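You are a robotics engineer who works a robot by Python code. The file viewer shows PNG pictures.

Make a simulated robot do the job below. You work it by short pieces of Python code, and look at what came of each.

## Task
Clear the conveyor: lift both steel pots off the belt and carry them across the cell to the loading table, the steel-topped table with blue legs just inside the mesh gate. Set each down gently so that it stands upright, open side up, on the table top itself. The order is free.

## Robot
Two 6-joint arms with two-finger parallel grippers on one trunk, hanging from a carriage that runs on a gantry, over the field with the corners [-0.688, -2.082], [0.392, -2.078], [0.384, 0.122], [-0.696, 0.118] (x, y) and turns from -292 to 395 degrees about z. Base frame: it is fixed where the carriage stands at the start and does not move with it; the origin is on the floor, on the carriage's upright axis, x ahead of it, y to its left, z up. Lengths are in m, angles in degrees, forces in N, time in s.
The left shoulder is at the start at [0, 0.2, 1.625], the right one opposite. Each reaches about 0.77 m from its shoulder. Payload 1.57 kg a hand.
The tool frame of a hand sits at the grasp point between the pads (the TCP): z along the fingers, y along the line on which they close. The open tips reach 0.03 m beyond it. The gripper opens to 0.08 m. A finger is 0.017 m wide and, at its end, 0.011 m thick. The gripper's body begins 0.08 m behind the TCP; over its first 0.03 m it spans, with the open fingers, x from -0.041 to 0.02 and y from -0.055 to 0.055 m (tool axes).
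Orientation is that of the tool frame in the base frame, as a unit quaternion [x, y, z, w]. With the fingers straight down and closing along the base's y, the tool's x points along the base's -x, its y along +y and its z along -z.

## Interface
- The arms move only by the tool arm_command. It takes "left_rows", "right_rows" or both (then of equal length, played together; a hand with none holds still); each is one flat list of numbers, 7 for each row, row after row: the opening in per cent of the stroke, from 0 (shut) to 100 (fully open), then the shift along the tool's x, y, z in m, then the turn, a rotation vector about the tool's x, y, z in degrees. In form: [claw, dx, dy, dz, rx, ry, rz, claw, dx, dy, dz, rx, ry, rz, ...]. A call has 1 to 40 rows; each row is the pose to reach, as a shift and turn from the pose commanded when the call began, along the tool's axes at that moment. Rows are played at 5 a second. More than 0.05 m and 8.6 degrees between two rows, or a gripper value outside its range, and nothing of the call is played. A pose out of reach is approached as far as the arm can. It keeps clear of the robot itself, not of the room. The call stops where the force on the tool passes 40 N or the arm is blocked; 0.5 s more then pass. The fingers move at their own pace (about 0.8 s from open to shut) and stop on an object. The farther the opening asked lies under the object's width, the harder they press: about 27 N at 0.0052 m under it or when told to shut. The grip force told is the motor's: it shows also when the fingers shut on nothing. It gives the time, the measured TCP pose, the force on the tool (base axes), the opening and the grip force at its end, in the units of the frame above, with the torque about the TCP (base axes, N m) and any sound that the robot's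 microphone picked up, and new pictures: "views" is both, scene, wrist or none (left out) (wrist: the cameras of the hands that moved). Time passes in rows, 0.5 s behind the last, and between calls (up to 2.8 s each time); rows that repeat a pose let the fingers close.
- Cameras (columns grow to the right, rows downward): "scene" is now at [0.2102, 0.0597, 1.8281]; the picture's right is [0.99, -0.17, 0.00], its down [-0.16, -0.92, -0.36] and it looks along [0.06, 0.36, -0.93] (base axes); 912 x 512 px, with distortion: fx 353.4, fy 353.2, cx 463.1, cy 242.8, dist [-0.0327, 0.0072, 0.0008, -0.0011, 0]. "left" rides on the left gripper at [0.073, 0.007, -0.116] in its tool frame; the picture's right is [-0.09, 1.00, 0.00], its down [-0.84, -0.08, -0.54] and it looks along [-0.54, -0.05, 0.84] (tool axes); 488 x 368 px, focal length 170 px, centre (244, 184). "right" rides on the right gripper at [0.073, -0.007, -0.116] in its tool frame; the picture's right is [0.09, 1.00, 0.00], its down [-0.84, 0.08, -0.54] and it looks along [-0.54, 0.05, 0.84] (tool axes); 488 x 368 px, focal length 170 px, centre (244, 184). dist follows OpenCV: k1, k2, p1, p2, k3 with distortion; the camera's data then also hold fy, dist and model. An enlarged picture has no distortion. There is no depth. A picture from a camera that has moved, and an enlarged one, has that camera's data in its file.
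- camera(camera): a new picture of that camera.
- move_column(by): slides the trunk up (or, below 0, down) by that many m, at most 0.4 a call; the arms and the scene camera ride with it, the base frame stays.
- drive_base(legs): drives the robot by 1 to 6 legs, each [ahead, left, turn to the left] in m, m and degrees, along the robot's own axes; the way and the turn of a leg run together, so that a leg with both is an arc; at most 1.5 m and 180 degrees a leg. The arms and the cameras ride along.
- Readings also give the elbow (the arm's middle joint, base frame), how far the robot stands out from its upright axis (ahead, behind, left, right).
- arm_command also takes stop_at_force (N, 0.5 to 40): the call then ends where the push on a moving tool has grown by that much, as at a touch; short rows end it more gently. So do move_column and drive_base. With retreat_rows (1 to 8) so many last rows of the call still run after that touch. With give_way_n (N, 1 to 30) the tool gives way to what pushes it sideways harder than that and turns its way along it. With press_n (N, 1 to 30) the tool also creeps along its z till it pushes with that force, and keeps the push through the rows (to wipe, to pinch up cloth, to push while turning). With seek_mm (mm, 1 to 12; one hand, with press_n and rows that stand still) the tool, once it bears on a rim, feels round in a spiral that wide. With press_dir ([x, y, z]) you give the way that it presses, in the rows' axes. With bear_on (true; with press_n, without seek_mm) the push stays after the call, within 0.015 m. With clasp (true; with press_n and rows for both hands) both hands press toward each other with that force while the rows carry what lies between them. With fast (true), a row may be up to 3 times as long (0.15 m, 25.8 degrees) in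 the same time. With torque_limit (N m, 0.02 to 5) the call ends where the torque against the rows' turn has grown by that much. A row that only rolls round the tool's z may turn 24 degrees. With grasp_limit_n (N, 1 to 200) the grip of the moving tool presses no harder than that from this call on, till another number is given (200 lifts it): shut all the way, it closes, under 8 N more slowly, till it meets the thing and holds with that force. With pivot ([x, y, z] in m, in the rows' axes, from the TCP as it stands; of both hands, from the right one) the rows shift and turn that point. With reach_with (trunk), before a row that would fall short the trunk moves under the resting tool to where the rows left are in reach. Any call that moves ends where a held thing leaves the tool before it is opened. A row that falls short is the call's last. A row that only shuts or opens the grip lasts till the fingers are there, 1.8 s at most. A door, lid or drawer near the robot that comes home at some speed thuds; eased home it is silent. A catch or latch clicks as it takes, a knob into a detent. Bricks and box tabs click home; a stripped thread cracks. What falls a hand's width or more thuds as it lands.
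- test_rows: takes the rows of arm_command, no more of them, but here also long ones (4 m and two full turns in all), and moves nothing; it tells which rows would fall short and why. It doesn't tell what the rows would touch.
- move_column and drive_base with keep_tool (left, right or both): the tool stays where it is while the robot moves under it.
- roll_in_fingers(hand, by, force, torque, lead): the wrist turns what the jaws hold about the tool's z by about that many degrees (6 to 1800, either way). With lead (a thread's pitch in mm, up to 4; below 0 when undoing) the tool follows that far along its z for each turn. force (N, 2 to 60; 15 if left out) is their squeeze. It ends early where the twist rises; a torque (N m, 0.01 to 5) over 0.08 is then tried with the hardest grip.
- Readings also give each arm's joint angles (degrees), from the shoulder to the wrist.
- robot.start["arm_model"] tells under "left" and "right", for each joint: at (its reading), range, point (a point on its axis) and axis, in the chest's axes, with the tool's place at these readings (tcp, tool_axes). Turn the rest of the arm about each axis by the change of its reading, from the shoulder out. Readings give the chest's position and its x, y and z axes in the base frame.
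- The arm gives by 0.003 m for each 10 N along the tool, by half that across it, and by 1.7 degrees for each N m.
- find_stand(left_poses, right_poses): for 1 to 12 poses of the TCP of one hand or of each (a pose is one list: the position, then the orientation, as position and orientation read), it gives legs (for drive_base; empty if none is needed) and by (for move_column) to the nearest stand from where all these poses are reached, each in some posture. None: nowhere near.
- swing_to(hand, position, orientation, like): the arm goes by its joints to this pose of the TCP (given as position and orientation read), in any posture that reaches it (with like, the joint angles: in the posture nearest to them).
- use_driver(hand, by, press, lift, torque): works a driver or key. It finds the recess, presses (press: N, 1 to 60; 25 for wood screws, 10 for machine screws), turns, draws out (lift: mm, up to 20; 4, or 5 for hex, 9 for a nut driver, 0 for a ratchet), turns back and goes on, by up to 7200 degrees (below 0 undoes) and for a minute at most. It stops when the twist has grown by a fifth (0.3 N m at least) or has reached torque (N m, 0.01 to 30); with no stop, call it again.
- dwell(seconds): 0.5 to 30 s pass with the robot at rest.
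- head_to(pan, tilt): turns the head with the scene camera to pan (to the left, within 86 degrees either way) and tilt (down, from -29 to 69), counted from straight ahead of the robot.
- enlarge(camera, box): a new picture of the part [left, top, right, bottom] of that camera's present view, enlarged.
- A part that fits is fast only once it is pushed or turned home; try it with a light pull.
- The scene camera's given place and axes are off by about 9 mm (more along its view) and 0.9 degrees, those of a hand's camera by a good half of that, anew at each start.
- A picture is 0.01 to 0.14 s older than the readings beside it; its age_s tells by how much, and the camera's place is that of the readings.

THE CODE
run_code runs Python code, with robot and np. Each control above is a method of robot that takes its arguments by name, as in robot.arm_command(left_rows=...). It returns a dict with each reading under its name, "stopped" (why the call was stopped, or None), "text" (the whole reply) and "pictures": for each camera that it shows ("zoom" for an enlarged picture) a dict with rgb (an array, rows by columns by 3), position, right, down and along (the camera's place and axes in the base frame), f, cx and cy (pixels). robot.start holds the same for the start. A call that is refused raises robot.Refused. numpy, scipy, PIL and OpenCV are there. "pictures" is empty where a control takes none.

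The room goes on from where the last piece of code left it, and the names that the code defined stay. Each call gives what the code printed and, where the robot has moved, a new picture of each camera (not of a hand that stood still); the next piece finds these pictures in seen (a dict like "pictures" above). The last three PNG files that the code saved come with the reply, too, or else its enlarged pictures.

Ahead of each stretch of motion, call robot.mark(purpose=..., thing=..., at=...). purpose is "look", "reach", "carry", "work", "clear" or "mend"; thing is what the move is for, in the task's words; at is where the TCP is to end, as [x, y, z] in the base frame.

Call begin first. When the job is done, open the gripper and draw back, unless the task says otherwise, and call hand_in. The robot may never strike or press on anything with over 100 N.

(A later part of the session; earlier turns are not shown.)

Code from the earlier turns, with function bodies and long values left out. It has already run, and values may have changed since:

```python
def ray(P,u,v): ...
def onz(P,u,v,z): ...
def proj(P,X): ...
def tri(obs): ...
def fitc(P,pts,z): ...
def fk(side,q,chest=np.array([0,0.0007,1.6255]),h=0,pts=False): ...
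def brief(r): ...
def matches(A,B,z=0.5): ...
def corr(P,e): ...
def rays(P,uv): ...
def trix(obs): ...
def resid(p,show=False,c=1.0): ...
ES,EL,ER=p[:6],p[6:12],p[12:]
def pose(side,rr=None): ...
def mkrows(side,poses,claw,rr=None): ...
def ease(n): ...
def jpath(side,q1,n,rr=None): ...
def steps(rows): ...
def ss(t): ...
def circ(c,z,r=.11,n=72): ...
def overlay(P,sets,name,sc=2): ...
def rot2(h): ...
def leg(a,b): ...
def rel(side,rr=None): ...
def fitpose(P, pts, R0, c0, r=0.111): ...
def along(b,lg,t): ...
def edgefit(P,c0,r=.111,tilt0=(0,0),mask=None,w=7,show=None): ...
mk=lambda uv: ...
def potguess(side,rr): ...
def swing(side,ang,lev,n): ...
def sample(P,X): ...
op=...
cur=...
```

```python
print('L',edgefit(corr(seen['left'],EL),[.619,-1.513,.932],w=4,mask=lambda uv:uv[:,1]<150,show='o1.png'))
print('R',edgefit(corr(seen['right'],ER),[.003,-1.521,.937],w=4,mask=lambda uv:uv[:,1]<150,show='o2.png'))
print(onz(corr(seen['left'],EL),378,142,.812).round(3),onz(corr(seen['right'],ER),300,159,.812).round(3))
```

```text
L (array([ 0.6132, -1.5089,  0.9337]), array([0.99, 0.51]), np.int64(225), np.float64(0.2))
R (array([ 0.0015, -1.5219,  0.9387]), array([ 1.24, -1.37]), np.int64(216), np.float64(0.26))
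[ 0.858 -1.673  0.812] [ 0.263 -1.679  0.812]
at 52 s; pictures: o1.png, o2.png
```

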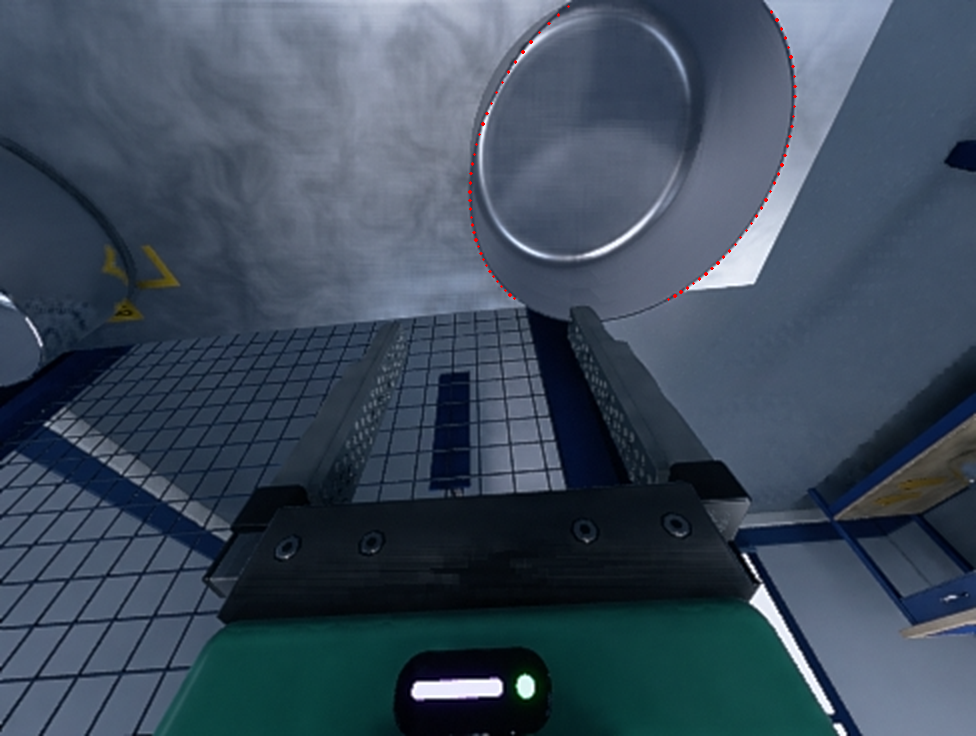

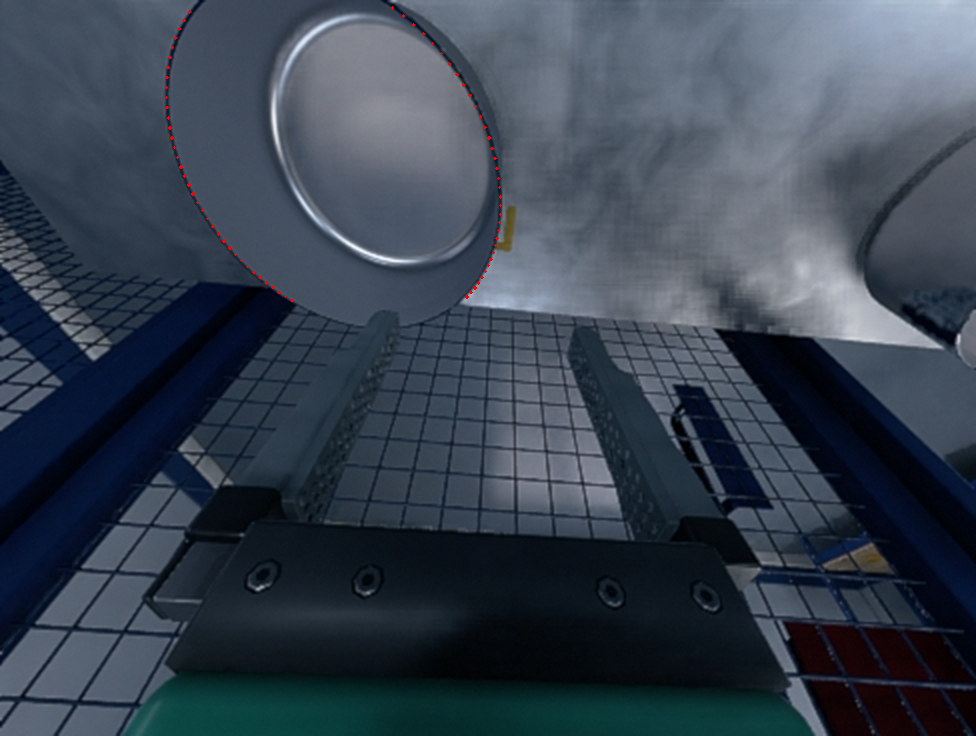

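Request:
hand_in()

```text
Handed in.
```

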